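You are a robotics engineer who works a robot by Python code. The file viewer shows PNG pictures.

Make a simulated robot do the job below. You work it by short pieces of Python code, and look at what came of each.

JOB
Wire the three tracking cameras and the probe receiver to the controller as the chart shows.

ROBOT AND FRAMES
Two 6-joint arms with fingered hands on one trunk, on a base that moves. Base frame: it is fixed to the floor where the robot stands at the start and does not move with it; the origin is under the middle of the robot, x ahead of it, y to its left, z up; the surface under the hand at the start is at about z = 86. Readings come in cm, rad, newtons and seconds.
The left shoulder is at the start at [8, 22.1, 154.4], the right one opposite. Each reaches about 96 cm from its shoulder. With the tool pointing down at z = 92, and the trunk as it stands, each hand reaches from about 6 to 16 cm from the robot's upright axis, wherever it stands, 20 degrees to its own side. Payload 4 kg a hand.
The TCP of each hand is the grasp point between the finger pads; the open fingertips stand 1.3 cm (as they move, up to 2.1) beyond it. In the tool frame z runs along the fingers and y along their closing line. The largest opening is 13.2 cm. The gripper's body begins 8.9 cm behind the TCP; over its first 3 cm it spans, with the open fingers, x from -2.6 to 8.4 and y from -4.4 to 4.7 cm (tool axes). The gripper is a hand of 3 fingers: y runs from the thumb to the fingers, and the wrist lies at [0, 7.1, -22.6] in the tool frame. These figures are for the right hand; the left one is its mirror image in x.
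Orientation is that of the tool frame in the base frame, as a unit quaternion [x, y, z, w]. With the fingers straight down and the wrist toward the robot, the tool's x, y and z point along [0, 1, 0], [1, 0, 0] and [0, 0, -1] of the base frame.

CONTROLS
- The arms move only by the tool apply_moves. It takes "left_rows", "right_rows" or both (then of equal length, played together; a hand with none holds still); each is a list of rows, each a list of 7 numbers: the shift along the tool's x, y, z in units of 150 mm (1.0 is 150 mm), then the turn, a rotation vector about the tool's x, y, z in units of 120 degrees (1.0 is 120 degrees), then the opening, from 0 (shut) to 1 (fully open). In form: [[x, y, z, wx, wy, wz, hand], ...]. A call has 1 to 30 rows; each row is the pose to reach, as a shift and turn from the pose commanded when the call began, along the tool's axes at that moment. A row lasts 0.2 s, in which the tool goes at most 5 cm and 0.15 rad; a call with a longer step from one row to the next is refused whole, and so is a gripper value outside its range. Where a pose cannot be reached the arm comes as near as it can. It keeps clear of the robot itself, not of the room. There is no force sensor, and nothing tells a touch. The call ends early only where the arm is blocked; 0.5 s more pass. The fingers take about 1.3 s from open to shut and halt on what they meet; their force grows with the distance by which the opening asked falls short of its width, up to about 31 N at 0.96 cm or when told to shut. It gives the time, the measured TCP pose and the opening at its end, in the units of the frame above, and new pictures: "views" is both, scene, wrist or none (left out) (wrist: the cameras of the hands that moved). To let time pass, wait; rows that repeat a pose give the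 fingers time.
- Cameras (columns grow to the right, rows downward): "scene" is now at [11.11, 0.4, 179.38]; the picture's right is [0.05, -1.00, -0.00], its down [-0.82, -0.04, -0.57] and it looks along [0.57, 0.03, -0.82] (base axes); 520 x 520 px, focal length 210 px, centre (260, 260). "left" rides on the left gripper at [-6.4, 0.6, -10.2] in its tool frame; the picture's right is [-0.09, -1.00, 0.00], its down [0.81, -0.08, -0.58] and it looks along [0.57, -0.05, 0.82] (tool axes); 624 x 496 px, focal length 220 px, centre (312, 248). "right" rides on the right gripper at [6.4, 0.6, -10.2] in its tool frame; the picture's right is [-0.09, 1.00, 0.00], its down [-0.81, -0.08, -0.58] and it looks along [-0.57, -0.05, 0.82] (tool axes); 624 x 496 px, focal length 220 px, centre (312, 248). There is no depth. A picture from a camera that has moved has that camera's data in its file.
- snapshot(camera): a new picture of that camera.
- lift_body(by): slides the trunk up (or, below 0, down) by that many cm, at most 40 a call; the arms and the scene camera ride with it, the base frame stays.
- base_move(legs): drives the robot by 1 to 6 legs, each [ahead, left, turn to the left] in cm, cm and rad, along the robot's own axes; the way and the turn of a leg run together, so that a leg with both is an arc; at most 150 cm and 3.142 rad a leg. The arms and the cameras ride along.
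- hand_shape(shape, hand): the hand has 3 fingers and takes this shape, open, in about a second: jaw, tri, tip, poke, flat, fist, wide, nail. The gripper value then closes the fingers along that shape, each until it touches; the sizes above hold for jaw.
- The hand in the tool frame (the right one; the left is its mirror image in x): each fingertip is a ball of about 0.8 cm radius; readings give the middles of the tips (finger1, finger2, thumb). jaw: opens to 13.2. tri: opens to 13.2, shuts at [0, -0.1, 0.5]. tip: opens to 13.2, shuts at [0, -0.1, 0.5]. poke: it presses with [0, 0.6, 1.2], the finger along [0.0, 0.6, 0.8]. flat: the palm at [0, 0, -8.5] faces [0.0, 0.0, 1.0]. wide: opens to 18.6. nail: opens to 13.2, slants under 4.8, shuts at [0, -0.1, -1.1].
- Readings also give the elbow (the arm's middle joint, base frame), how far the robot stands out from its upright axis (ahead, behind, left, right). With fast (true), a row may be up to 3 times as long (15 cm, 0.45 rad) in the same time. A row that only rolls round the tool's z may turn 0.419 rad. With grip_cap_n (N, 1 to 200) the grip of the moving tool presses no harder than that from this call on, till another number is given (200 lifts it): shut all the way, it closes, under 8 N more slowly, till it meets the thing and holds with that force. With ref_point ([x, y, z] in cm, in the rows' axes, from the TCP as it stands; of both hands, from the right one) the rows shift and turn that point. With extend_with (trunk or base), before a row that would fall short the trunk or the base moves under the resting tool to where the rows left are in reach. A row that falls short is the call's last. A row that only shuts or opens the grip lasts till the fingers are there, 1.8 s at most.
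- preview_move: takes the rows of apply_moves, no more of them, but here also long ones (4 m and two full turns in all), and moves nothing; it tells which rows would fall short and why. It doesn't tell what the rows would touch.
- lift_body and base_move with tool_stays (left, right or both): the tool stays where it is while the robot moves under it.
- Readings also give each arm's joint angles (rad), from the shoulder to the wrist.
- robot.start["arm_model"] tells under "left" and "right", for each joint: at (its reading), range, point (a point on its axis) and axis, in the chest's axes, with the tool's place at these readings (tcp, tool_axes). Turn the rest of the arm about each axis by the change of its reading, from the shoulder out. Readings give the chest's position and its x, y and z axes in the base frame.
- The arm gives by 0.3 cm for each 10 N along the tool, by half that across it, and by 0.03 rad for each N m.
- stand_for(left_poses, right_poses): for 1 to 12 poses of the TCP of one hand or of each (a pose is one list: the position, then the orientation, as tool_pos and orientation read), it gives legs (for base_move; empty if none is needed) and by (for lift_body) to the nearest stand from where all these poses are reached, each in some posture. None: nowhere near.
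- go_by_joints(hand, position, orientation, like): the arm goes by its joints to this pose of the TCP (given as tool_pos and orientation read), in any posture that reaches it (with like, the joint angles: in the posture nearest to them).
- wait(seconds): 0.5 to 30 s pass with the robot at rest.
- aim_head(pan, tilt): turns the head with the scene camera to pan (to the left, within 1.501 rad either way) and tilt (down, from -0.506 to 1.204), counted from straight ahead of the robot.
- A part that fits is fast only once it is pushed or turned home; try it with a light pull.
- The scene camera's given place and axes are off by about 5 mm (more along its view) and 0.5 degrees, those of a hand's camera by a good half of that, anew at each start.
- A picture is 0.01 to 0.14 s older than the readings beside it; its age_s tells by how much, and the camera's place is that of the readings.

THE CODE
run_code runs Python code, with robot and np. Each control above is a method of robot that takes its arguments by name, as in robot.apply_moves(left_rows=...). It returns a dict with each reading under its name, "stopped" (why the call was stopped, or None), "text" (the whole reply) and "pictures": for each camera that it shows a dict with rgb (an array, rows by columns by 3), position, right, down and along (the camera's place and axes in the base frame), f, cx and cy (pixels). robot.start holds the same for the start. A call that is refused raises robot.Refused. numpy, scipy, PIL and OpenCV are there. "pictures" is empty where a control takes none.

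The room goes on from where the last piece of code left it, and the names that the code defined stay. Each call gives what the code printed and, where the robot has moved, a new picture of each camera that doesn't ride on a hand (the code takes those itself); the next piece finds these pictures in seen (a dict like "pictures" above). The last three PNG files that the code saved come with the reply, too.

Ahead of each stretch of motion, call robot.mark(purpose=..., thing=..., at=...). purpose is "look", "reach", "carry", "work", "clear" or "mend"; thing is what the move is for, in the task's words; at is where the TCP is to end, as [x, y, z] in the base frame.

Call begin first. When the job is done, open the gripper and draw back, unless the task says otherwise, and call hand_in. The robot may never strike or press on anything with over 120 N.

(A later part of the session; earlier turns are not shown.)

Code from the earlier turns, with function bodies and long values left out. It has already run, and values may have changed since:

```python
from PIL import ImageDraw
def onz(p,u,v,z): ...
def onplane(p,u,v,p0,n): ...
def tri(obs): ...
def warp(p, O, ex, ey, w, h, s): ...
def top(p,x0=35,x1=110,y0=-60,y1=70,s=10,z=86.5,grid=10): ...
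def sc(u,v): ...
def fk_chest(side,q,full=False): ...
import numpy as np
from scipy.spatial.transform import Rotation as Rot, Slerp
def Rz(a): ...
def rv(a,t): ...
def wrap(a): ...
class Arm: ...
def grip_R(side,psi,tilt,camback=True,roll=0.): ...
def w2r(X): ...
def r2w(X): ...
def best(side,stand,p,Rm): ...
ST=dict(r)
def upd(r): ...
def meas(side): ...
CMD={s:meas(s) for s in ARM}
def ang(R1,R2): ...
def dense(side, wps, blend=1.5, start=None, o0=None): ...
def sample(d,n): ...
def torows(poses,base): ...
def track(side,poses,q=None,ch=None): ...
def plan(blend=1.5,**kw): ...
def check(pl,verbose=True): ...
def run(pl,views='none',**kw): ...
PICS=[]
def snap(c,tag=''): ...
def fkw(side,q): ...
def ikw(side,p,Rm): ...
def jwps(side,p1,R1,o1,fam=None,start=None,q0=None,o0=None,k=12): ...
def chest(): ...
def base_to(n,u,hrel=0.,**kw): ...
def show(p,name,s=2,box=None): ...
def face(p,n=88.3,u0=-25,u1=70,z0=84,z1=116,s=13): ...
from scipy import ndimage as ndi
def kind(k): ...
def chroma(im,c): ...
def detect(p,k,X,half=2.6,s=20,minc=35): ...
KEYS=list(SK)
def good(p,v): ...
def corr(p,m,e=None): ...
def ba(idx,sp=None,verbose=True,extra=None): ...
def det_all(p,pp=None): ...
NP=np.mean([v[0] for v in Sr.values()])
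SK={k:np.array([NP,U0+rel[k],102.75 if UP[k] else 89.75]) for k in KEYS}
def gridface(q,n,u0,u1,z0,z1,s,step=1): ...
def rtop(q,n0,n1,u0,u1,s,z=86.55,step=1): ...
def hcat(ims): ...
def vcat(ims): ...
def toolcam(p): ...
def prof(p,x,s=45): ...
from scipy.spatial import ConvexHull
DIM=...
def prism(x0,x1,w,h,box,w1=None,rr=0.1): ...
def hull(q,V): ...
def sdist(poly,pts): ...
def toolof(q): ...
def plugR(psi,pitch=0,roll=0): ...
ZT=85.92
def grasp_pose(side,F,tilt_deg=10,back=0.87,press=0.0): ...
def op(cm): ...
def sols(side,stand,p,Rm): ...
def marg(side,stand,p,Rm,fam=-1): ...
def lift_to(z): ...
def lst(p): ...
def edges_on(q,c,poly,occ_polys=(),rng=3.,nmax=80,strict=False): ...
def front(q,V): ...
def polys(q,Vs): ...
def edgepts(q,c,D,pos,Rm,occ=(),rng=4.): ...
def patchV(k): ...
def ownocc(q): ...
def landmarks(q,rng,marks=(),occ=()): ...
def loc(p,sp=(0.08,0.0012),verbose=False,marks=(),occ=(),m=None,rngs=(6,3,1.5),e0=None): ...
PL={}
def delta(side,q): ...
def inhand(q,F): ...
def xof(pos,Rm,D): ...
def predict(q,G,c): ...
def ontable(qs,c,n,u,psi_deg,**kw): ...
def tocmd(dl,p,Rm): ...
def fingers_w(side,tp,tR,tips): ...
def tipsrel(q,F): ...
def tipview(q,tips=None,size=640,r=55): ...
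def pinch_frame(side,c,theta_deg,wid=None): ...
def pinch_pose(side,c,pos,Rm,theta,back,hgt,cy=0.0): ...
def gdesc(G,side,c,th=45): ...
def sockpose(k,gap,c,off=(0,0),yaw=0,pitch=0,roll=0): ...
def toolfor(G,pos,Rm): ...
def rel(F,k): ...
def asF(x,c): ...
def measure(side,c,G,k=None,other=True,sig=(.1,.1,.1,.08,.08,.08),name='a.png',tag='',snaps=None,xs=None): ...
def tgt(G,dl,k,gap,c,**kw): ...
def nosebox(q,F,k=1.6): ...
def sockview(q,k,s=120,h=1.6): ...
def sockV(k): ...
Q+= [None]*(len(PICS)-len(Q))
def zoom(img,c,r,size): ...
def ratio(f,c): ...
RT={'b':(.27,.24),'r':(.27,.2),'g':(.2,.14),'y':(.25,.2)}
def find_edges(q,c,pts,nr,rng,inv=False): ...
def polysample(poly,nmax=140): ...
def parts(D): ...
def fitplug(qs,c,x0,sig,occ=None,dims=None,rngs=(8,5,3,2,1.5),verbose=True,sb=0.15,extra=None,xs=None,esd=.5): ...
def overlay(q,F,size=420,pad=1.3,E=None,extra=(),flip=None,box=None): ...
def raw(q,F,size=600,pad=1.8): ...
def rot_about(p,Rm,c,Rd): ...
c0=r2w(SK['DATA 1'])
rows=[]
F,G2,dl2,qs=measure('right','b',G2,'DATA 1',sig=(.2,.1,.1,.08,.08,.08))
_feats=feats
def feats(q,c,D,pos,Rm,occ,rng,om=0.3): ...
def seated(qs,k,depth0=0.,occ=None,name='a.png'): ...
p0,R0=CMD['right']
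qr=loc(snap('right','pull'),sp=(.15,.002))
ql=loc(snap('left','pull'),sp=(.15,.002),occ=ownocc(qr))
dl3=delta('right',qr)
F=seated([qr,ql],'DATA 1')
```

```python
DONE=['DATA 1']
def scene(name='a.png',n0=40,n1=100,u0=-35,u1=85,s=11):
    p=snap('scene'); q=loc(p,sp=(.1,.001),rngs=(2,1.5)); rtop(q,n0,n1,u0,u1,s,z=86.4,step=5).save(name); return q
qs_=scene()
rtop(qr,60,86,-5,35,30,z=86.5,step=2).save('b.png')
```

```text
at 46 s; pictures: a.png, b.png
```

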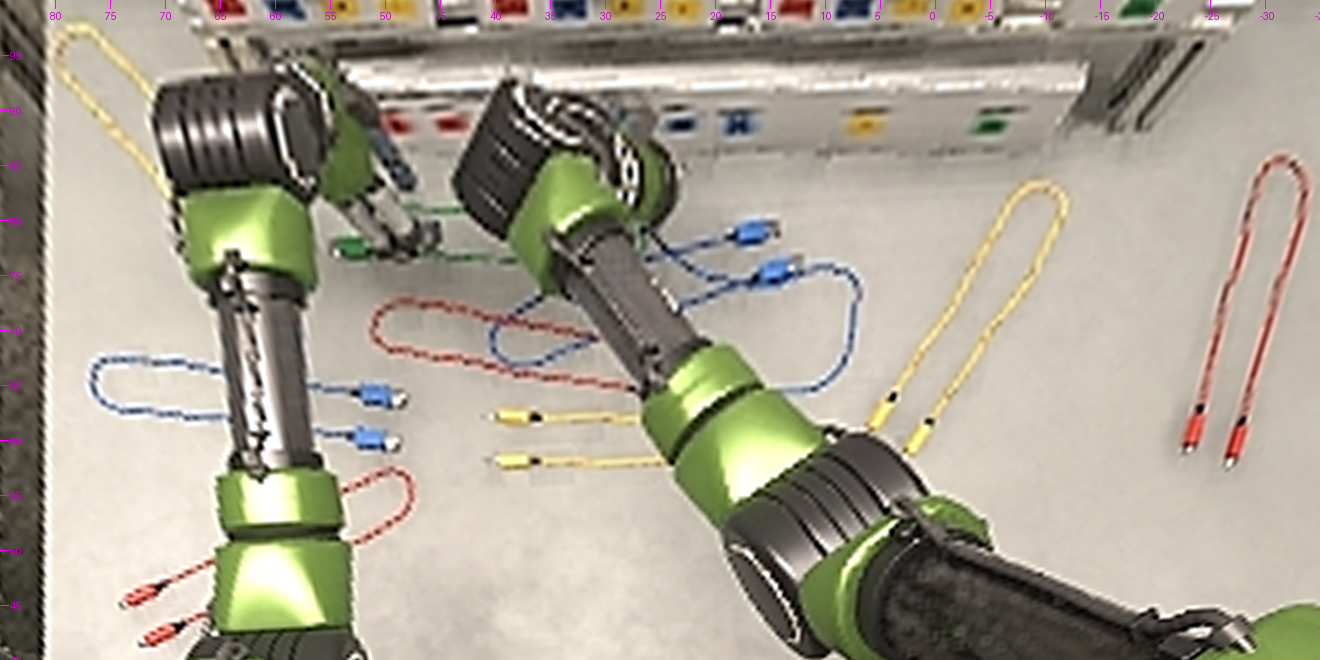

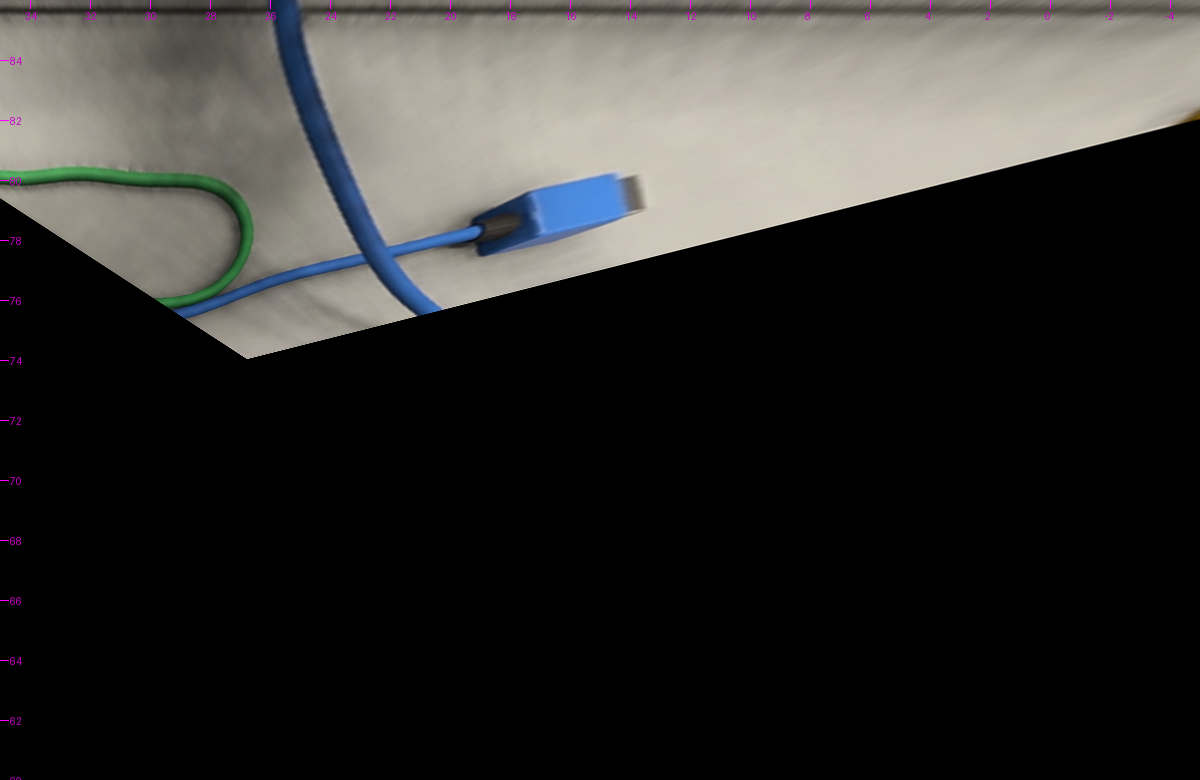

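```python
def release_wps(side,c,o=None):
    p0,R0=CMD[side]; o=o or op(DIM[c]['w']+.35)
    return [(p0+r2w([-.25,0,.1]),R0,o,.45),(p0+r2w([-2.2,0,1.8]),R0,op(2.1),.35)]
def hover_pose(side,c,n,u,psi_deg,h,theta=45,back=2.0):
    Rm=plugR(np.radians(psi_deg)); pos=r2w([n,u,ZT+DIM[c]['h']/2])+Rm[:,0]*DIM[c]['L']/2
    p,R=pinch_pose(side,c,pos,Rm,theta,back,.22); return p+[0,0,h],R
hp,hR=hover_pose('right','b',66,17,65,9)
robot.mark(purpose='clear',thing='blue plug in DATA 1',at=lst(hp))
p0,R0=CMD['right']
run({'right':[(p0,R0,op(1.55))]})
pl=plan(right=release_wps('right','b')+[(p0+r2w([-7,-1,6]),R0,op(2.0),.8),(hp,hR,op(2.0))],blend=1.)
if check(pl):
    run(pl); q=loc(snap('right','look'),sp=(.12,.0015),verbose=True); ql=loc(snap('left'),sp=(.15,.002),verbose=True)
    show(q,'b.png'); scene(); F=seated([ql],'DATA 1',name='c.png')
```

```text
right t 47.5 rig [83.89 27.91 91.25] err [ 0.24 -0.05  0.21] rot [-0.21 -0.16 -0.03] open 1.47
right rows 14 min margin [1.21 0.84 0.52 2.1  0.23 1.06] max step 0.27 end q [-0.05 -0.31  0.    2.05  0.01 -0.97 -1.94]
right t 51.6 rig [66.01 16.18 96.67] err [ 0.16  0.04 -0.01] rot [-0.04  0.07 -0.39] open 2.02
loc right 37 12 pts 401 e [0.03 0.24 0.05] [-0.08 -0.09  0.01] sd [0.008 0.016 0.033] bias -0.11 rms 0.16
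loc left 38 10 pts 253 e [ 0.08  0.   -0.13] [-0.08  0.    0.07] sd [0.01  0.006 0.01 ] bias 0.03 rms 0.15
b mid [85.03 28.22 89.76] ypr [-0.1  0.1 -1.2] sd [0.04 0.03 0.02] [1.3 1.  1.5] n [36] rms 0.21 bias [0.09 0.  ] bw 0.72
DATA 1 body front to panel: gap 0.06 +- 0.04
at 52 s; pictures: scene, b.png, a.png, c.png
```

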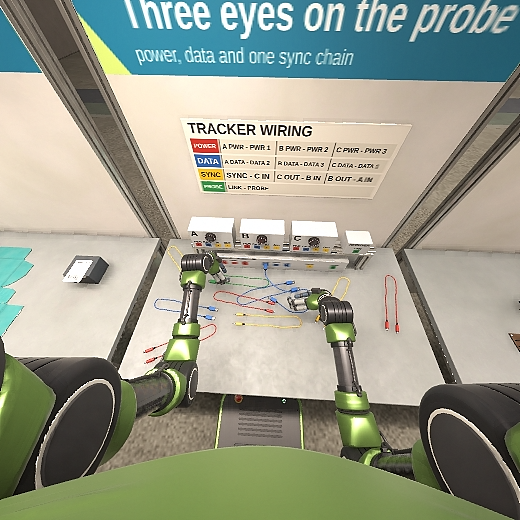

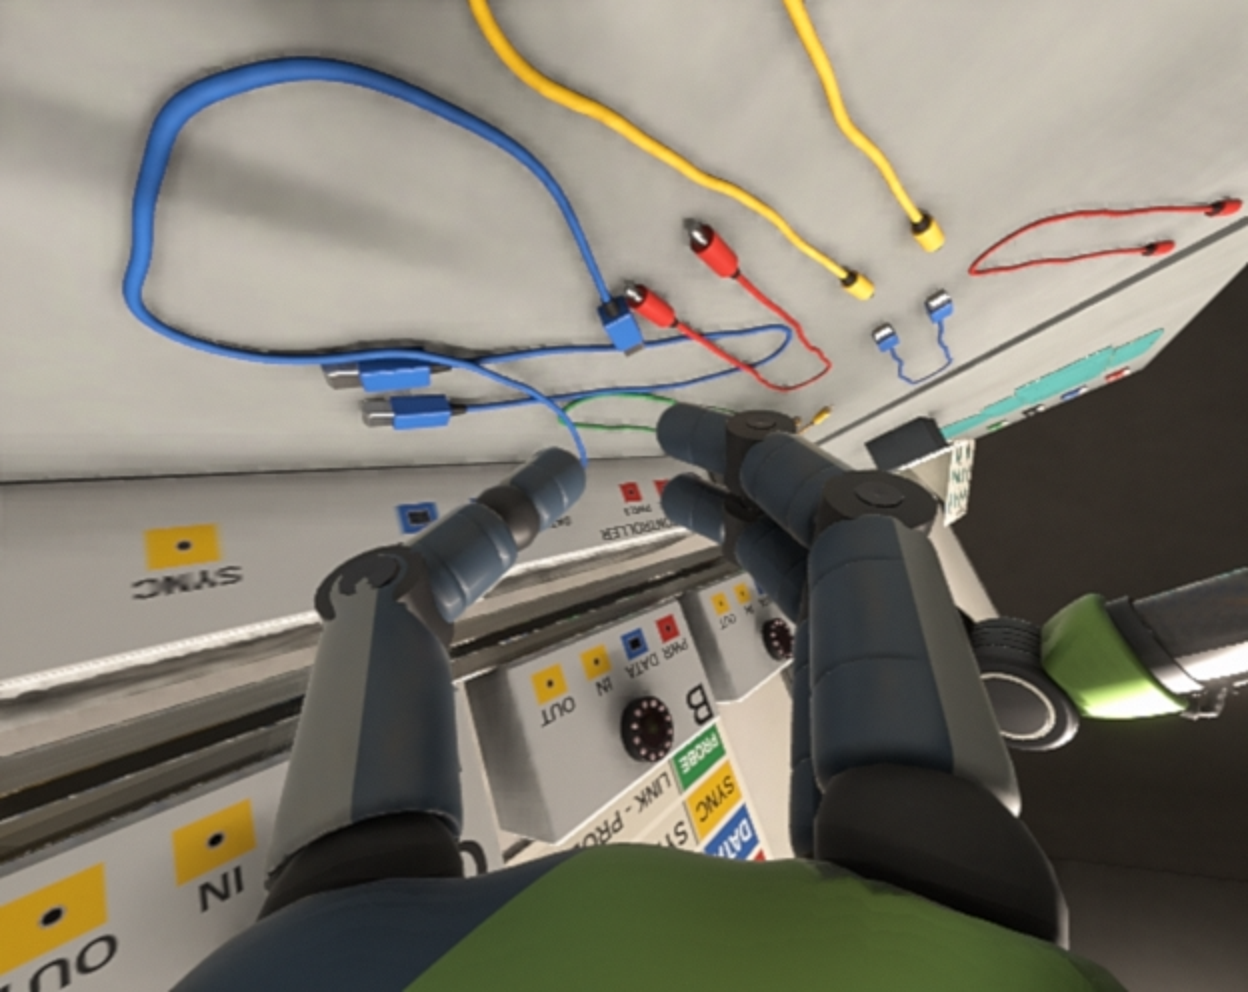

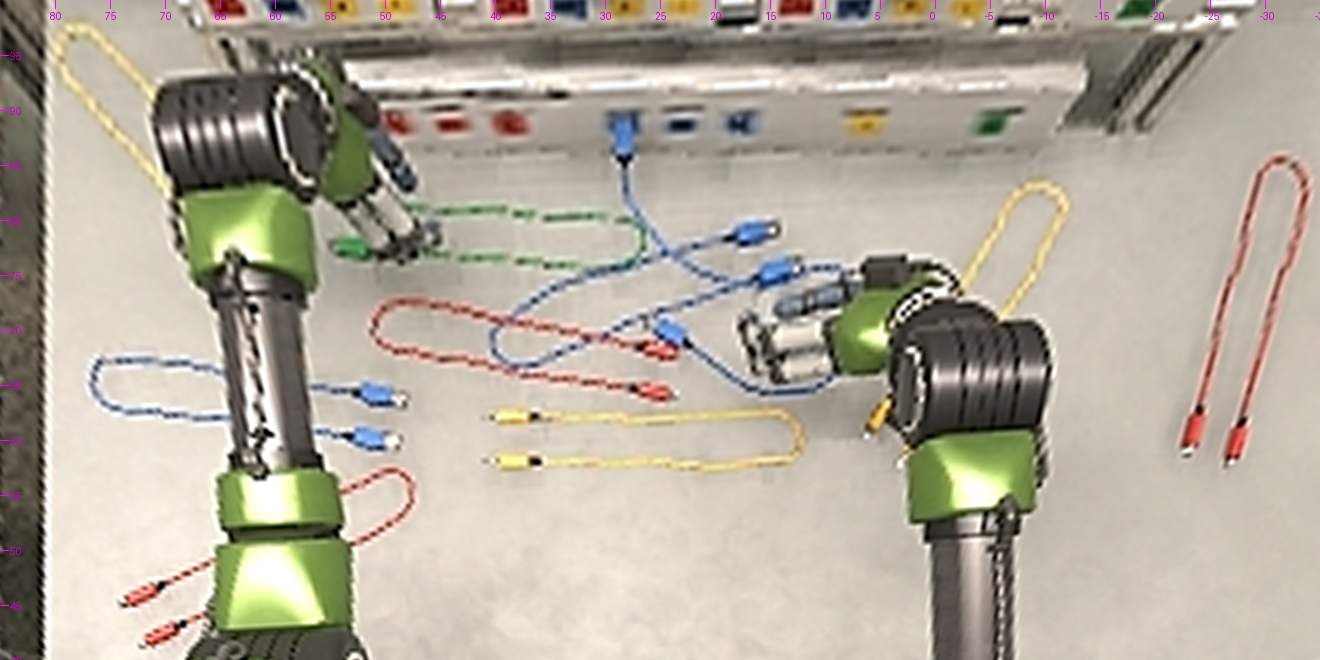

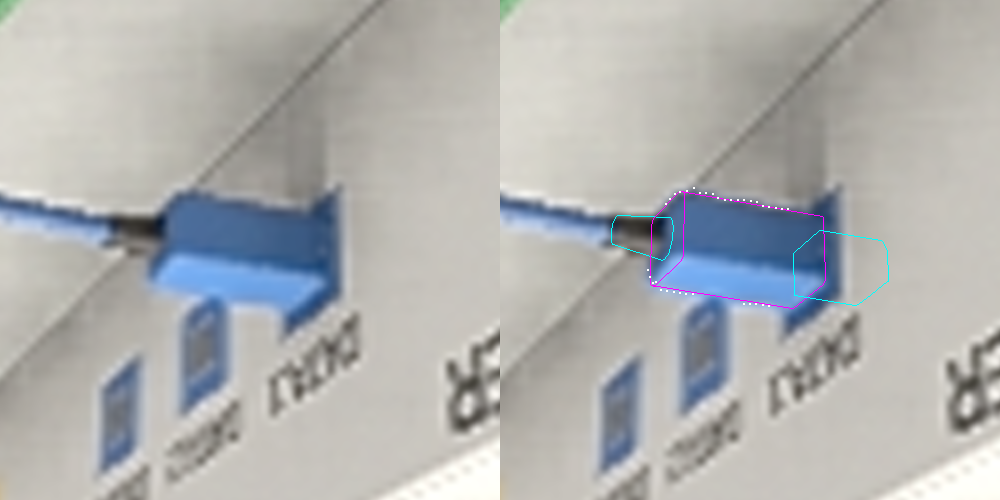

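```python
Fb=ontable([q],'b',69.9,24.0,50); Fr=ontable([q],'r',68.4,24.8,-100); Fr2=ontable([q],'r',64.4,25.5,-100)
Fb2=fitplug([q],'b',Fb['x'],[.5,.5,.1,.2,.1,.1])
def drawplan(q,Fs,tp,tR,side,tips,n0,n1,u0,u1,s=50,z=86.6):
    im=rtop(q,n0,n1,u0,u1,s,z=z); d=ImageDraw.Draw(im); T=lambda V:[((u1-w2r(v)[1])*s,(n1-w2r(v)[0])*s) for v in V]
    def poly(V,col):
        P_=np.array(T(V)); h=[tuple(x) for x in P_[ConvexHull(P_).vertices]]; d.line(h+h[:1],fill=col)
    for F in Fs:
        for k,V in parts(F['D']).items():
            if k in('body','nose','boot'): poly(V@F['R'].T+F['pos'],(255,0,255))
    for i,V in enumerate(fingers_w(side,tp,tR,tips)):
        if i%3==0: poly(V,(0,255,0) if i!=3 else (255,255,0))
    return im
def opentips(side,o):
    sx=1 if side=='right' else -1; y=(o+1.65)/2
    return [[sx*1.2,y,.53],[-sx*1.2,y,.53],[0,-y-.04,.4]]
tp,tR=pinch_pose('right','b',Fb['pos'],Fb['R'],45,2.0,.22)
hcat([drawplan(q,[Fb,Fr,Fr2],tp,tR,'right',opentips('right',2.0),62,76,17,29),overlay(q,Fb2,600,E=Fb2['E'][0],pad=2)]).save('a.png')
```

```text
b mid [69.65 23.95 86.53] ypr [58.2 -0.1  0. ] sd [0.02 0.03 0.01] [0.5 0.3 0.1] n [85] rms 0.34 bias [ 0.   -0.09] bw 0.72
r mid [68.09 24.72 86.47] ypr [-102.6    0.    -0. ] sd [0.02 0.04 0.01] [0.5 0.3 0.1] n [61] rms 0.24 bias [0.  0.2] bw 0.72
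r mid [64.38 25.34 86.47] ypr [-100.4    0.     0. ] sd [0.01 0.04 0.01] [0.3 0.3 0.1] n [67] rms 0.15 bias [0.   0.08] bw 0.72
b mid [69.67 23.97 86.51] ypr [57.9 -0.8  0.2] sd [0.08 0.11 0.09] [0.5 1.2 1.2] n [83] rms 0.37 bias [ 0.   -0.03] bw 0.72
at 52 s; pictures: a.png
```

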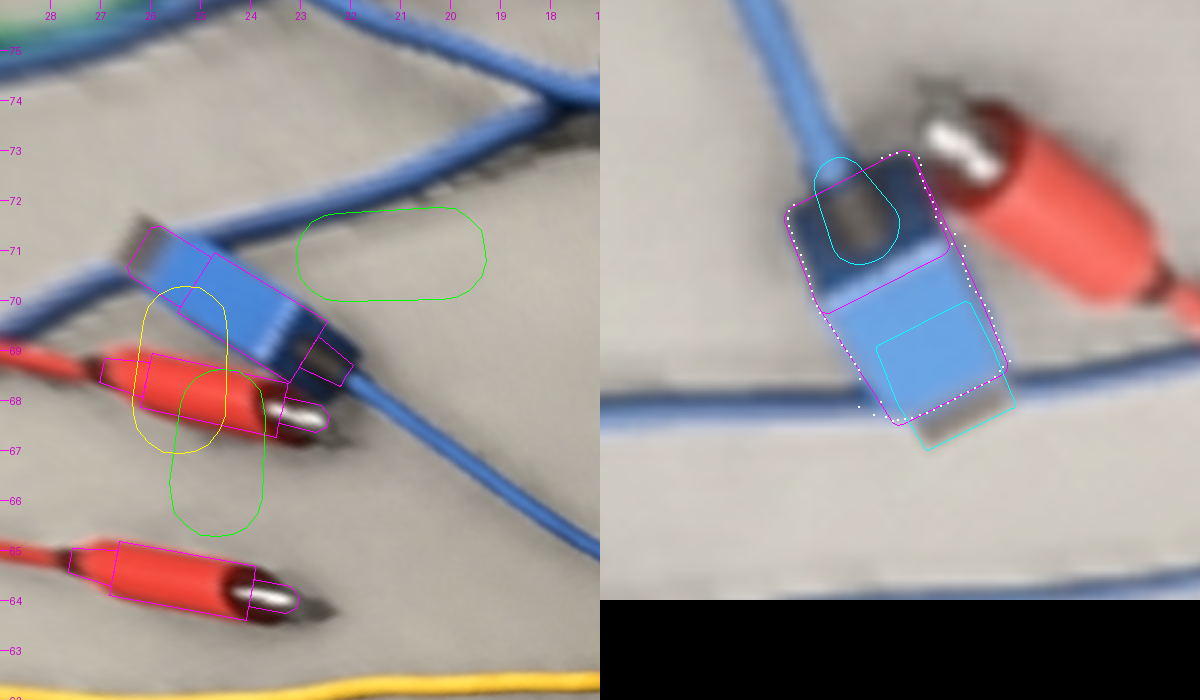

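```python
dl=delta('right',q); print(w2r(dl[0]),np.degrees(w2r(Rot.from_matrix(dl[1]).as_rotvec())))
fw=Fb['R'][:,0]; lf=Fb['R'][:,1]
gp,gR=tocmd(dl,*pinch_pose('right','b',Fb['pos']+lf*.1,Fb['R'],45,1.32+3.7,.28))
robot.mark(purpose='reach',thing='blue DATA cord, second plug',at=lst(gp))
pl=plan(right=[(gp+[0,0,2.5],gR,op(1.5),.8),(gp,gR,op(1.5),.25)],blend=1.)
if check(pl):
    run(pl); run({'right':[(gp,gR,0.)]},grip_cap_n=8); print(ST['right_fingertips'])
    robot.mark(purpose='work',thing='draw the blue plug clear of the red one',at=lst(gp-fw*4))
    run(plan(right=[(gp-fw*4+[0,0,.25],gR,0.,.3)],blend=1.))
    q=loc(snap('right','drag'),sp=(.12,.0015),verbose=True); show(q,'a.png')
```

```text
[ 0.185  0.089 -0.075] [-0.054  0.11  -0.344]
right rows 6 min margin [1.6  0.85 0.56 2.55 1.07 1.15] max step 0.17 end q [-0.27 -0.25  0.    1.74 -0.31 -0.77 -1.47]
right t 53.2 rig [67.74 20.55 88.01] err [0.2  0.03 0.19] rot [-0.05  0.03  0.05] open 1.46
right t 54.5 rig [67.81 20.55 88.12] err [0.27 0.04 0.3 ] rot [-0.05  0.03  0.05] open 0.0
[[1.25, 0.34, 0.79], [-1.18, 0.36, 0.69], [0.06, -0.42, 0.6]]
right t 56.1 rig [65.67 17.2  87.98] err [ 0.23  0.09 -0.1 ] rot [-0.02  0.07 -0.06] open 0.0
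loc right 40 7 pts 265 e [ 0.2   0.26 -0.03] [-0.05 -0.1   0.  ] sd [0.02  0.031 0.052] bias -0.1 rms 0.18
at 56 s; pictures: scene, a.png
```

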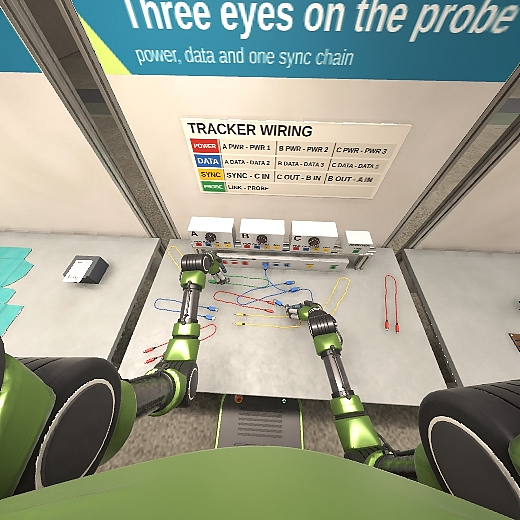

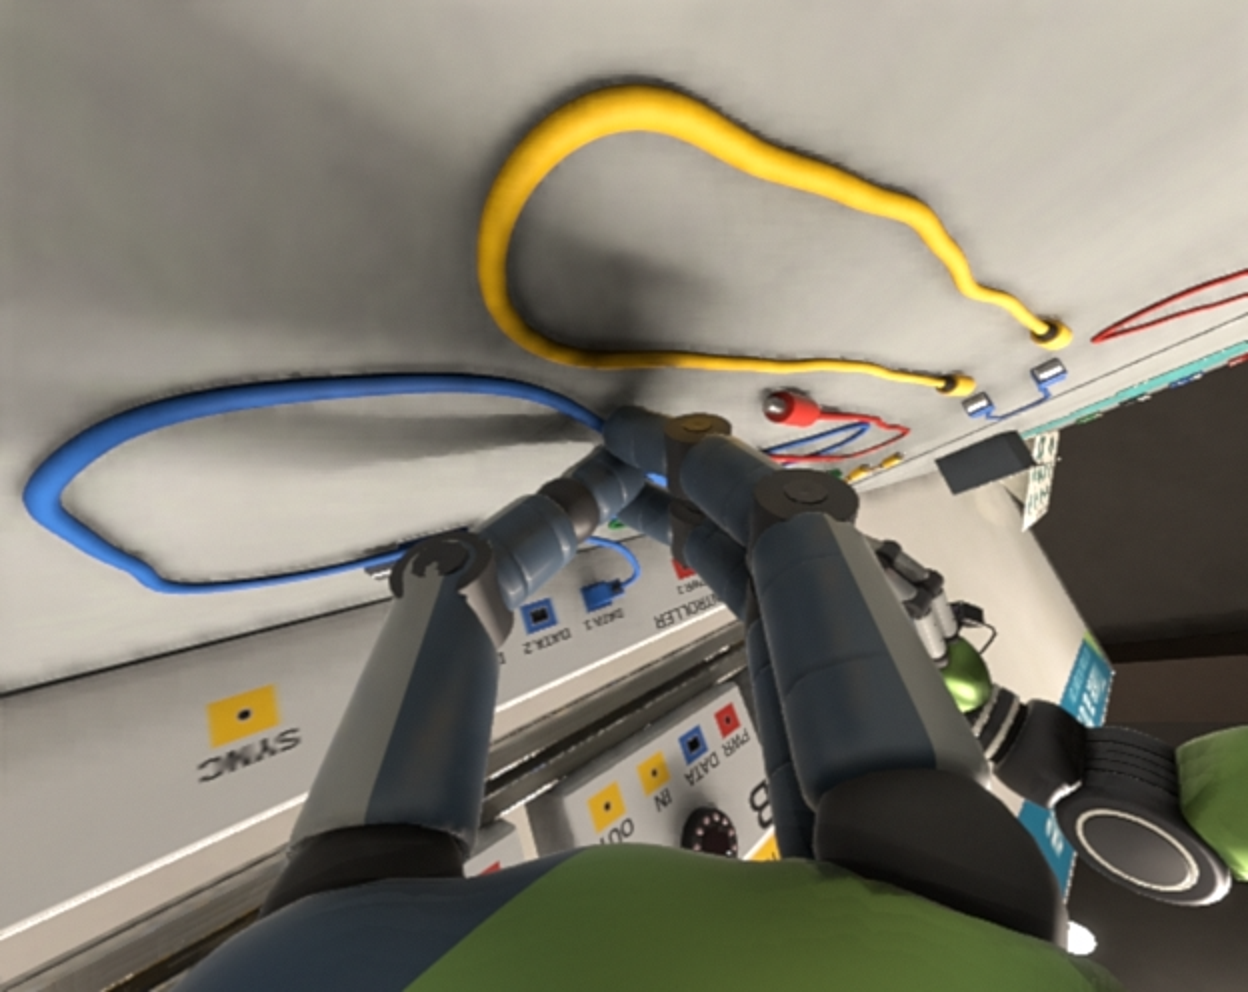

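```python
p0,R0=CMD['right']
run(plan(right=[(p0+[0,0,.2],R0,op(2.0),.8),(p0+fw*1.5+[0,0,2.2],R0,op(2.0),.4)],blend=.6))
q=loc(snap('right','drag2'),sp=(.12,.0015),verbose=True); show(q,'a.png'); rtop(q,62,76,14,29,50,z=86.6).save('b.png')
```

```text
right t 60.3 rig [66.24 18.41 90.49] err [0.01 0.02 0.21] rot [-0.09  0.13  0.07] open 2.02
loc right 41 9 pts 339 e [ 0.13  0.16 -0.  ] [ 0.05 -0.05 -0.  ] sd [0.014 0.024 0.034] bias -0.1 rms 0.17
at 60 s; pictures: scene, a.png, b.png
```

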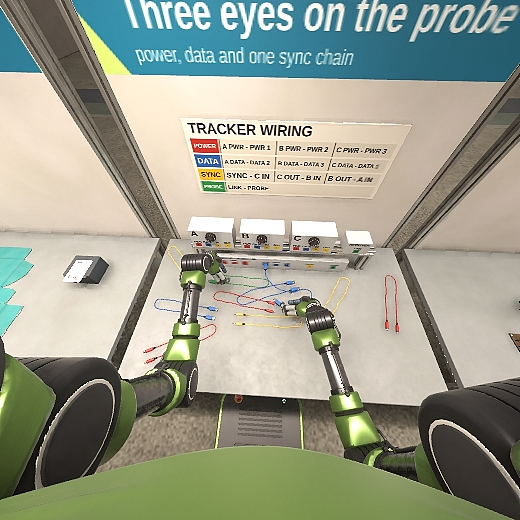

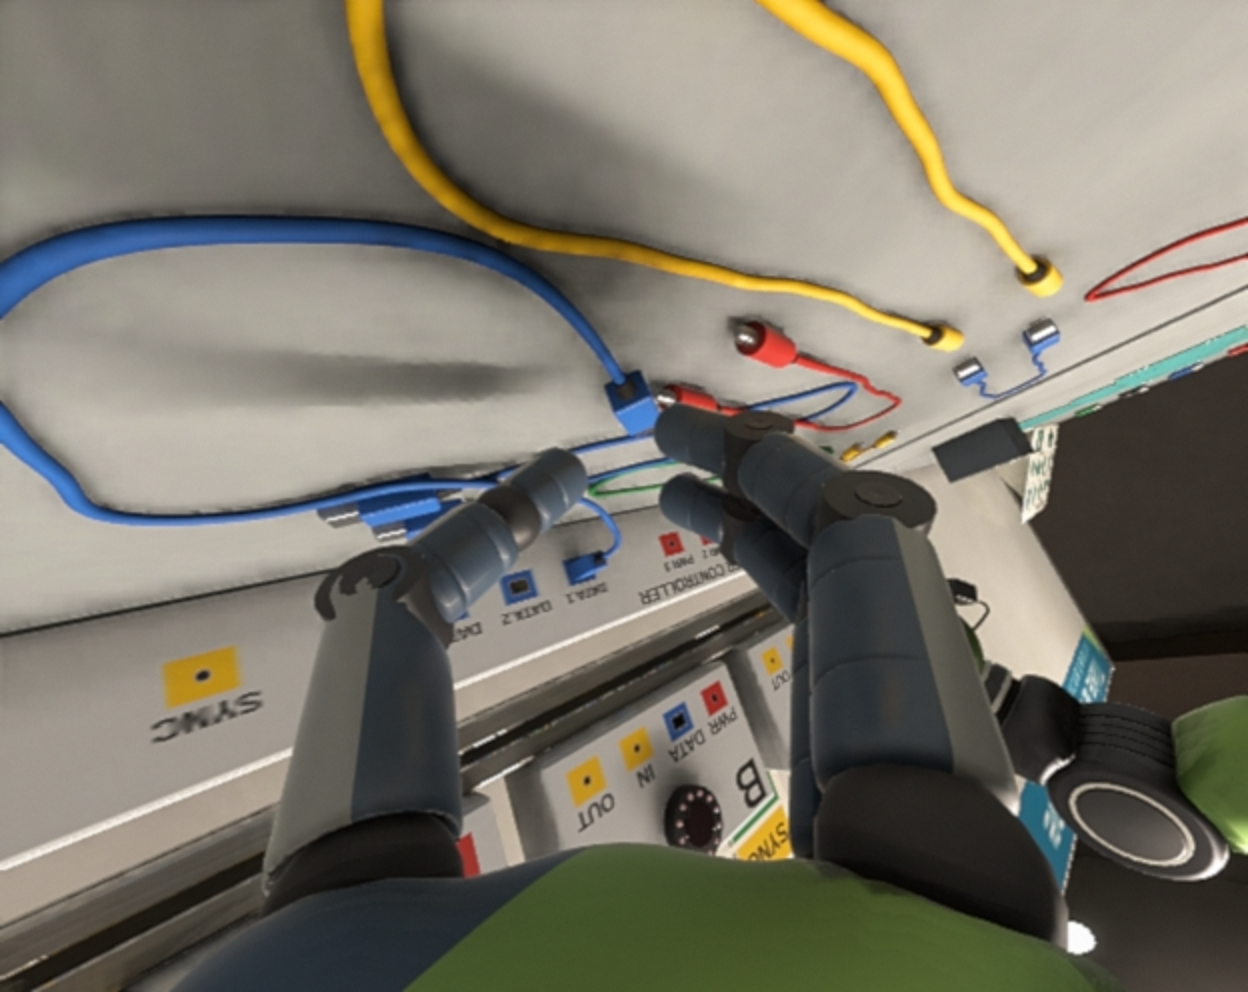

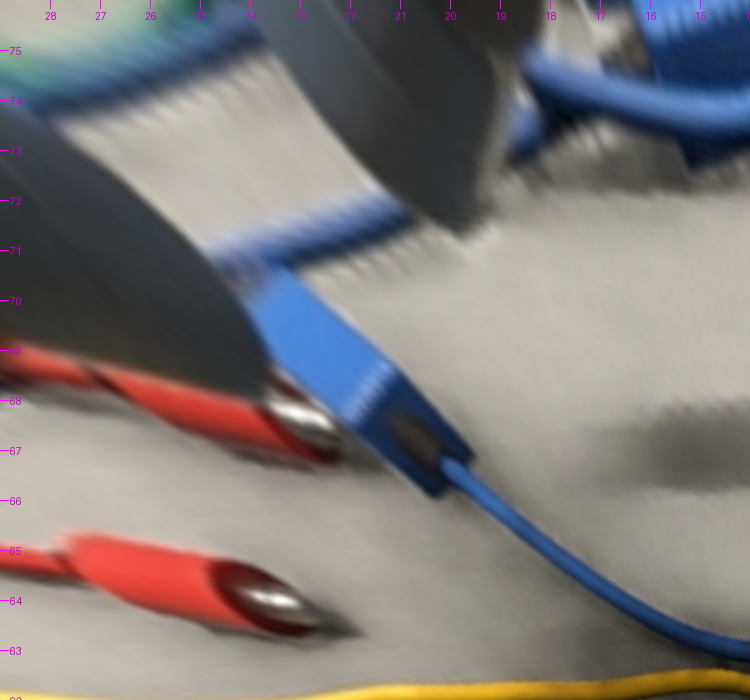

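```python
Fb=ontable([q],'b',68.4,22.1,52); Fr=ontable([q],'r',68.1,24.7,-102); Fr2=ontable([q],'r',64.4,25.4,-100)
tp,tR=pinch_pose('right','b',Fb['pos'],Fb['R'],45,2.1,.22)
hcat([drawplan(q,[Fb,Fr,Fr2],tp,tR,'right',opentips('right',2.0),62,76,17,29),overlay(q,Fb,600,E=Fb['E'][0],pad=2,extra=[parts(Fr['D'])[k]@Fr['R'].T+Fr['pos'] for k in ('body','nose')])]).save('a.png')
print((Fr['pos']+Fr['R'][:,0]*.95-Fb['pos'])@Fb['R'],(Fr['pos']-Fb['pos'])@Fb['R'])
```

```text
b mid [68.23 21.8  86.53] ypr [48.8  0.1 -0. ] sd [0.03 0.03 0.01] [0.3 0.2 0.1] n [109] rms 0.48 bias [ 0.  -0.2] bw 0.7
r mid [68.13 24.66 86.47] ypr [-102.2   -0.1   -0. ] sd [0.05 0.1  0.01] [0.9 0.3 0.1] n [32] rms 0.58 bias [0.   0.02] bw 0.72
r mid [64.35 25.26 86.47] ypr [-100.3    0.     0. ] sd [0.02 0.05 0.01] [0.3 0.3 0.1] n [69] rms 0.33 bias [ 0. -0.] bw 0.72
[-1.285  0.828 -0.061] [-0.455  1.29  -0.061]
at 60 s; pictures: a.png
```

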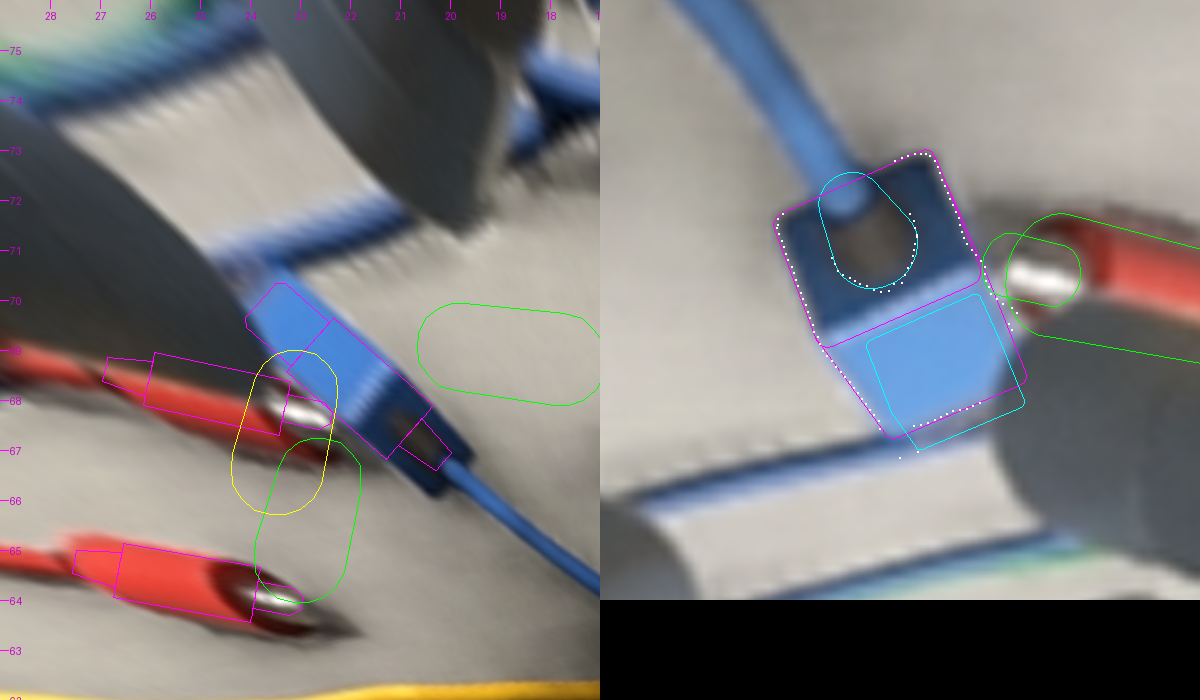

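```python
def nominalG(side,c,back=2.05,hgt=.36,theta=45):
    M,dy=pinch_frame(side,c,theta); sx=1 if side=='right' else -1
    return np.array([sx*.6,0,.77])+M@np.array([back,0,-hgt]),M
def pick(side,F,dl,thing,back=2.05,hgt=.22,o=None,cap=14,lift=4.,via=2.0,theta=45,cy=0.):
    c=F['c']; o=op(DIM[c]['w']+.6) if o is None else op(o)
    gp,gR=tocmd(dl,*pinch_pose(side,c,F['pos'],F['R'],theta,back,hgt,cy))
    robot.mark(purpose='reach',thing=thing,at=lst(gp))
    w=([(gp+[0,0,via],gR,o,.7)] if via else [])+[(gp+[0,0,.1],gR,o,.25)]
    pl=plan(blend=.8,**{side:w})
    if not check(pl,False): return None
    run(pl); run({side:[(gp,gR,0.)]},grip_cap_n=cap); print(ST[side+'_fingertips'])
    return gp,gR
dl=delta('right',q); print(w2r(dl[0]))
gp,gR=pick('right',Fb,dl,'blue DATA cord, second plug',back=2.08,via=1.8)
robot.mark(purpose='carry',thing='blue DATA cord, second plug',at=lst(r2w(SK['C DATA']+[-4.5,0,1])))
run(plan(right=[(gp+[0,0,4],gR,0.,.35)],blend=1.))
F,G,dl,qs=measure('right','b',nominalG('right','b'),other=False,sig=(.15,.15,.15,.08,.08,.08))
```

```text
[ 0.159 -0.041  0.058]
right t 61.6 rig [67.8  20.94 87.98] err [ 0.16 -0.05  0.26] rot [-0.05  0.26 -0.04] open 2.05
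right t 62.5 rig [67.75 21.1  87.74] err [0.12 0.1  0.12] rot [-0.32  0.14  0.09] open 0.94
[[1.19, 1.44, 0.5], [-1.18, 0.87, 0.57], [0.06, -1.38, 0.37]]
right t 64.0 rig [67.76 21.1  91.52] err [ 0.12  0.1  -0.1 ] rot [-0.19  0.33 -0.06] open 0.79
loc right 42 7 pts 235 e [0.07 0.08 0.02] [-0.01 -0.08  0.13] sd [0.013 0.054 0.047] bias -0.15 rms 0.15
b mid [68.34 22.03 90.17] ypr [43.6 -2.  -4.6] sd [0.1  0.06 0.04] [0.6 0.4 1.1] n [84] rms 0.45 bias [ 0.   -0.23] bw 0.72
front face from pinch [ 2.21 -0.08 -0.41] yaw,pitch,roll [-5.3 -1.9 -4.7]
true-cmd [ 0.22  0.06 -0.15] [-0.13  0.21  0.15] tips [[1.19, 1.44, 0.5], [-1.19, 0.14, 0.3], [0.04, -1.11, 0.21]]
at 64 s; pictures: scene, a.png
```

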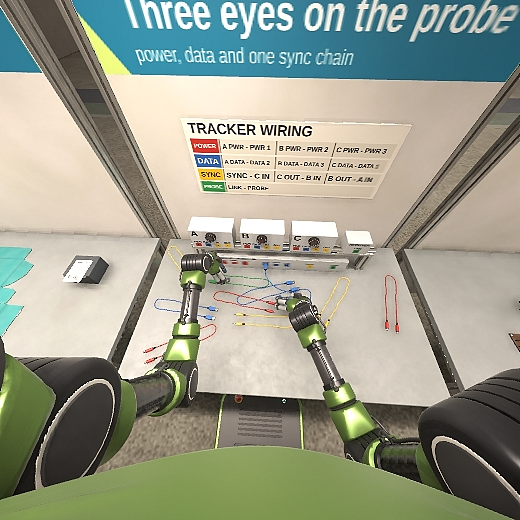

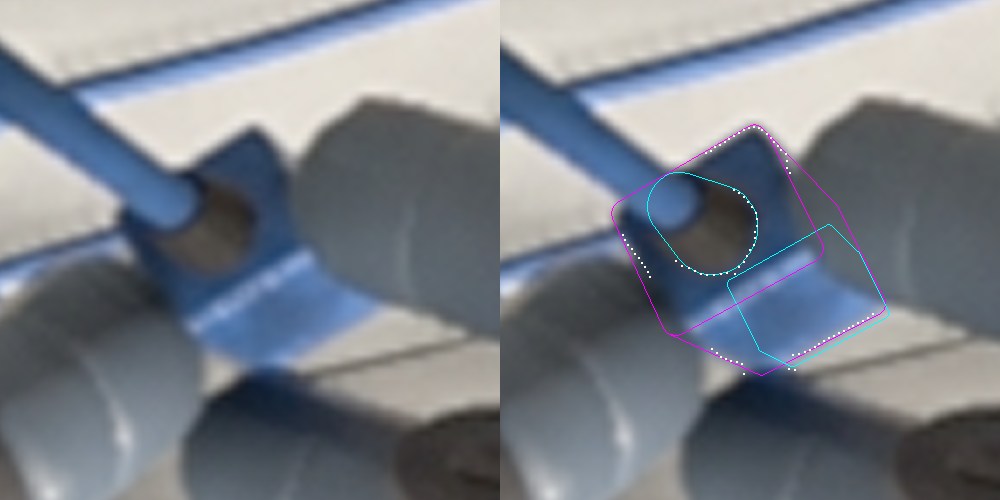

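```python
Q+= [None]*(len(PICS)-len(Q)); Q[42]=qs[0]; Q[41]=q; Q[37]=loc(PICS[37],sp=(.12,.0015))
ims=[]
for i,x0 in ((37,[69.65,23.95,58]),(41,[68.23,21.8,49])):
    row=[]
    for roll,h in ((0,1.22),(90,1.43)):
        F_=fitplug([Q[i]],'b',[x0[0],x0[1],ZT+h/2,np.radians(x0[2]),0,np.radians(roll)],[1,1,.015,.3,.005,.001],occ=[ownocc(Q[i])],sb=.1); row.append(overlay(Q[i],F_,400,E=F_['E'][0]))
    ims.append(vcat(row))
row=[]
for roll in (0,90):
    x0=F['x'].copy(); x0[5]=np.radians(roll)
    F_=fitplug([Q[42]],'b',x0,[.15,.15,.15,.08,.08,.08],occ=[ownocc(Q[42])],sb=.1); row.append(overlay(Q[42],F_,400,E=F_['E'][0]))
hcat(ims+[vcat(row)]).save('a.png')
```

```text
b mid [69.65 23.95 86.53] ypr [58.1 -0.1  0. ] sd [0.02 0.03 0.01] [0.4 0.3 0.1] n [85] rms 0.34 bias [ 0.   -0.06] bw 0.72
b mid [69.4  23.6  86.64] ypr [60.4 -0.  90. ] sd [0.02 0.03 0.01] [0.6 0.3 0.1] n [73] rms 0.44 bias [0.   0.21] bw 0.72
b mid [68.23 21.8  86.52] ypr [48.7  0.1 -0. ] sd [0.03 0.03 0.01] [0.3 0.2 0.1] n [107] rms 0.48 bias [ 0.   -0.14] bw 0.7
b mid [67.9  21.47 86.64] ypr [50.4 -0.2 90. ] sd [0.03 0.03 0.01] [0.3 0.3 0.1] n [100] rms 0.56 bias [0.   0.29] bw 0.78
b mid [68.47 22.1  90.12] ypr [43.2 -1.9 -4.6] sd [0.08 0.05 0.03] [0.6 0.4 1.1] n [83] rms 0.47 bias [ 0.   -0.07] bw 0.73
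b mid [68.44 22.04 90.1 ] ypr [40.8 -5.9 92.5] sd [0.08 0.05 0.03] [0.5 0.5 1.2] n [76] rms 0.59 bias [ 0.   -0.03] bw 0.67
at 64 s; pictures: a.png
```

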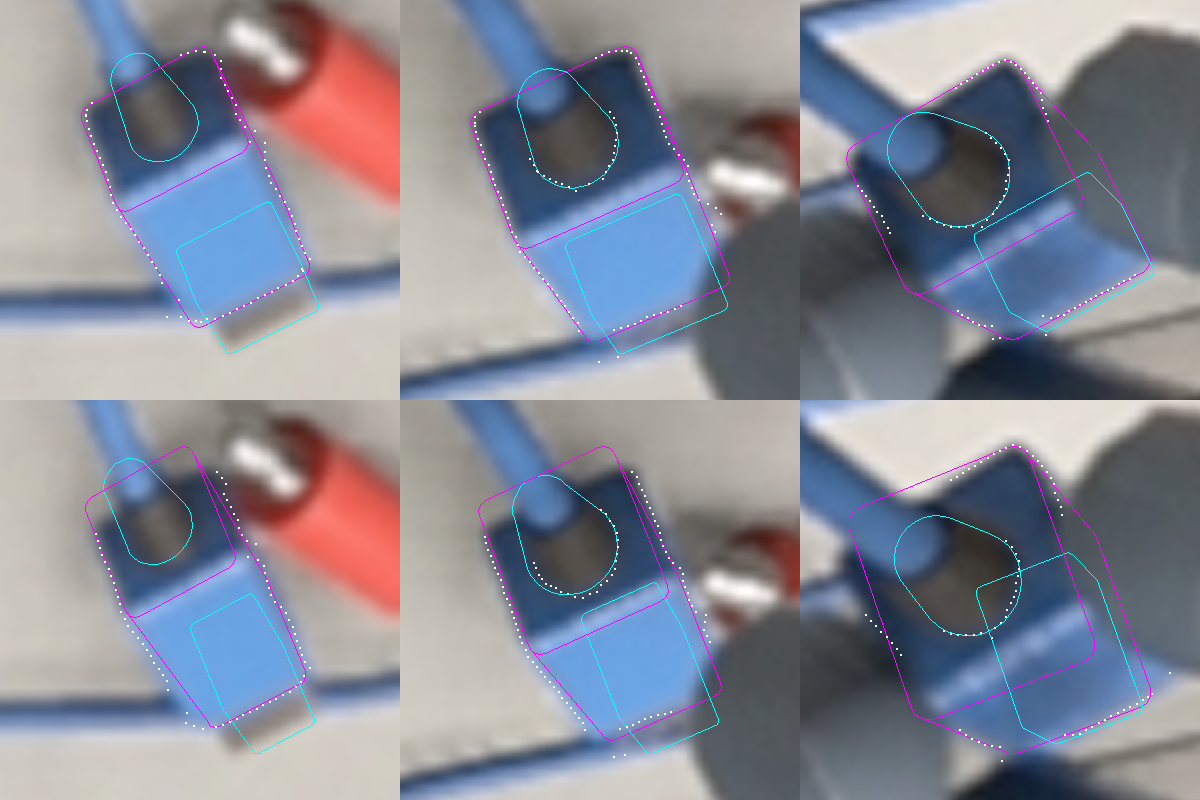

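```python
GAM={'left':1.0,'right':2.2}
def find_edges(q,c,pts,nr,rng,inv=False):
    if not len(pts): return np.zeros((0,2)),np.zeros(0,int)
    cache=q['_cache']
    if 'f' not in cache: cache['f']=q['rgb'].astype(np.float32)
    f=cache['f']; w=7 if q['cam']=='right' else 6
    t=np.arange(-rng-2.5,rng+2.51,.25); xy=pts[:,None]+t[None,:,None]*nr[:,None]-.5; co=[xy[...,1],xy[...,0]]
    pr=np.stack([ndi.map_coordinates(f[...,k],co,order=1,mode='nearest') for k in range(3)],-1); ra=ratio(pr,c); pl_=255*(pr/255)**GAM.get(q['cam'],1.)
    out=[];idx=[];J=np.where(abs(t)<=rng)[0]; hi,lo=RT[c]
    for k in range(len(pts)):
        ri,ro=ra[k,J-w],ra[k,J+w]; ok=(ri>hi)&(ro<lo)&(ri-ro>.13)
        if not ok.any(): continue
        g=np.linalg.norm(pr[k,J-3]-pr[k,J+3],axis=1)*(np.clip(ra[k,J-4]-ra[k,J+4],0,1)+.02)*np.exp(-.5*(t[J]/rng)**2); j=J[ok][np.argmax(g[ok])]
        if np.linalg.norm(pr[k,j-w]-pr[k,j+w])<15: continue
        a,b=pl_[k,j-w],pl_[k,j+w]; d=a-b
        v=(pl_[k,j-w:j+w+1]-b)@d/(d@d); z=np.where((v[:-1]>=.5)&(v[1:]<.5))[0]
        if not len(z): continue
        m=z[np.argmin(abs(z-w))]
        if abs(m-w)>4 or v.max()>1.35 or v.min()<-.35: continue
        out.append(pts[k]+nr[k]*(t[j-w+m]+.25*(v[m]-.5)/(v[m]-v[m+1]))); idx.append(k)
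    return np.array(out).reshape(-1,2),np.array(idx,int)
def parts(D):
    nose=np.vstack([prism(0,D['nl']-D['ct'],D['nw'],D['nh'],D['box'],rr=.05),prism(D['nl']-.001,D['nl'],max(D['nw']-1.6*D['ct'],.1),max(D['nh']-1.6*D['ct'],.1),D['box'],rr=.04)])
    bw=D.get('bw',.72); e=D.get('er',.07) if D['box'] else .0; L=D['L']
    body=prism(-L+e,-e,D['w'],D['h'],D['box'])
    if e: body=np.vstack([body,prism(-L,0,D['w']-2*e,D['h']-2*e,True,rr=.04)])
    return dict(body=body,nose=nose,boot=prism(-L,-L-.95,bw,bw,False,.48),cord=prism(-L-.9,-L-2.5,.7,.7,False),rear=prism(-L,-L+.08,D['w'],D['h'],D['box']))
def dimtest():
    for qi,x0 in (((17,18),PL['B3a']['x']),((2,7,9,11,13),[76.1,3.95,86.5,1.35,0,0]),((37,),[69.65,23.95,86.53,1.01,0,0]),((41,),[68.23,21.8,86.53,.85,0,0]),((1,6,8,12,23),PL['B1a']['x'])):
        qs_=[Q[i] for i in qi]; x0=np.array(x0); x0[2]=86.52; x0[4:]=0
        fitplug(qs_,'b',x0,[1,1,.03,.3,.005,.001],occ=[ownocc(q_) for q_ in qs_],dims=[.1,.2,.2],sb=.01,rngs=(3,2,1.5))
for g in (1.0,1.6,2.2):
    GAM={'left':g,'right':g}; print(g); dimtest()
```

```text
1.0
b mid [77.27  4.59 86.49] ypr [63.   0.3 -0. ] sd [0.01 0.01 0.01] [0.2 0.2 0.1] n [126, 132] rms 0.51 bias [0. 0.] bw 0.71 dims 2.76 1.42 1.24
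b mid [76.11  3.96 86.46] ypr [77.5  0.   0. ] sd [0.   0.   0.01] [0.1 0.2 0.1] n [129, 70, 79, 126, 126] rms 0.25 bias [ 0. -0.] bw 0.72 dims 2.76 1.48 1.2
b mid [69.66 23.96 86.52] ypr [58.2 -0.   0. ] sd [0.03 0.04 0.03] [0.5 0.3 0.1] n [84] rms 0.31 bias [0. 0.] bw 0.72 dims 2.63 1.42 1.28
b mid [68.23 21.79 86.52] ypr [49. -0.  0.] sd [0.05 0.05 0.03] [0.3 0.3 0.1] n [107] rms 0.29 bias [ 0. -0.] bw 0.71 dims 2.64 1.4 1.27
b mid [64.09 50.59 86.43] ypr [-98.5   0.1  -0. ] sd [0.   0.   0.01] [0.2 0.2 0.1] n [41, 97, 112, 66, 39] rms 0.26 bias [0. 0.] bw 0.72 dims 2.75 1.46 1.28
1.6
b mid [77.26  4.58 86.5 ] ypr [63.   0.3 -0. ] sd [0.01 0.01 0.01] [0.2 0.2 0.1] n [125, 131] rms 0.5 bias [0. 0.] bw 0.73 dims 2.77 1.42 1.25
b mid [76.11  3.95 86.45] ypr [77.4  0.   0. ] sd [0.   0.   0.01] [0.1 0.2 0.1] n [129, 71, 78, 126, 126] rms 0.23 bias [ 0. -0.] bw 0.72 dims 2.75 1.48 1.24
b mid [69.65 23.93 86.52] ypr [57.9  0.  -0. ] sd [0.03 0.04 0.03] [0.5 0.3 0.1] n [82] rms 0.44 bias [0. 0.] bw 0.72 dims 2.66 1.43 1.28
b mid [68.21 21.78 86.52] ypr [48.8  0.  -0. ] sd [0.05 0.05 0.03] [0.3 0.3 0.1] n [105] rms 0.27 bias [0. 0.] bw 0.73 dims 2.66 1.41 1.26
b mid [64.08 50.59 86.43] ypr [-98.4   0.   -0. ] sd [0.   0.   0.01] [0.2 0.2 0.1] n [40, 97, 112, 66, 38] rms 0.27 bias [0. 0.] bw 0.72 dims 2.74 1.47 1.28
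2.2
b mid [77.26  4.57 86.5 ] ypr [63.1  0.3 -0. ] sd [0.01 0.01 0.01] [0.2 0.2 0.1] n [125, 131] rms 0.5 bias [0. 0.] bw 0.75 dims 2.77 1.42 1.26
b mid [76.11  3.95 86.44] ypr [77.3  0.   0. ] sd [0.   0.   0.01] [0.1 0.2 0.1] n [129, 71, 79, 126, 126] rms 0.25 bias [ 0. -0.] bw 0.72 dims 2.75 1.47 1.27
b mid [69.65 23.92 86.52] ypr [57.5  0.  -0. ] sd [0.03 0.04 0.03] [0.6 0.3 0.1] n [83] rms 0.45 bias [0. 0.] bw 0.72 dims 2.68 1.44 1.25
b mid [68.2  21.76 86.52] ypr [48.6 -0.  -0. ] sd [0.05 0.05 0.03] [0.3 0.3 0.1] n [105] rms 0.24 bias [0. 0.] bw 0.75 dims 2.67 1.43 1.25
b mid [64.08 50.59 86.43] ypr [-98.4  -0.   -0. ] sd [0.   0.   0.01] [0.2 0.2 0.1] n [40, 97, 112, 66, 39] rms 0.32 bias [-0.  0.] bw 0.72 dims 2.74 1.48 1.29
at 64 s; pictures: none, as the robot has not moved
```

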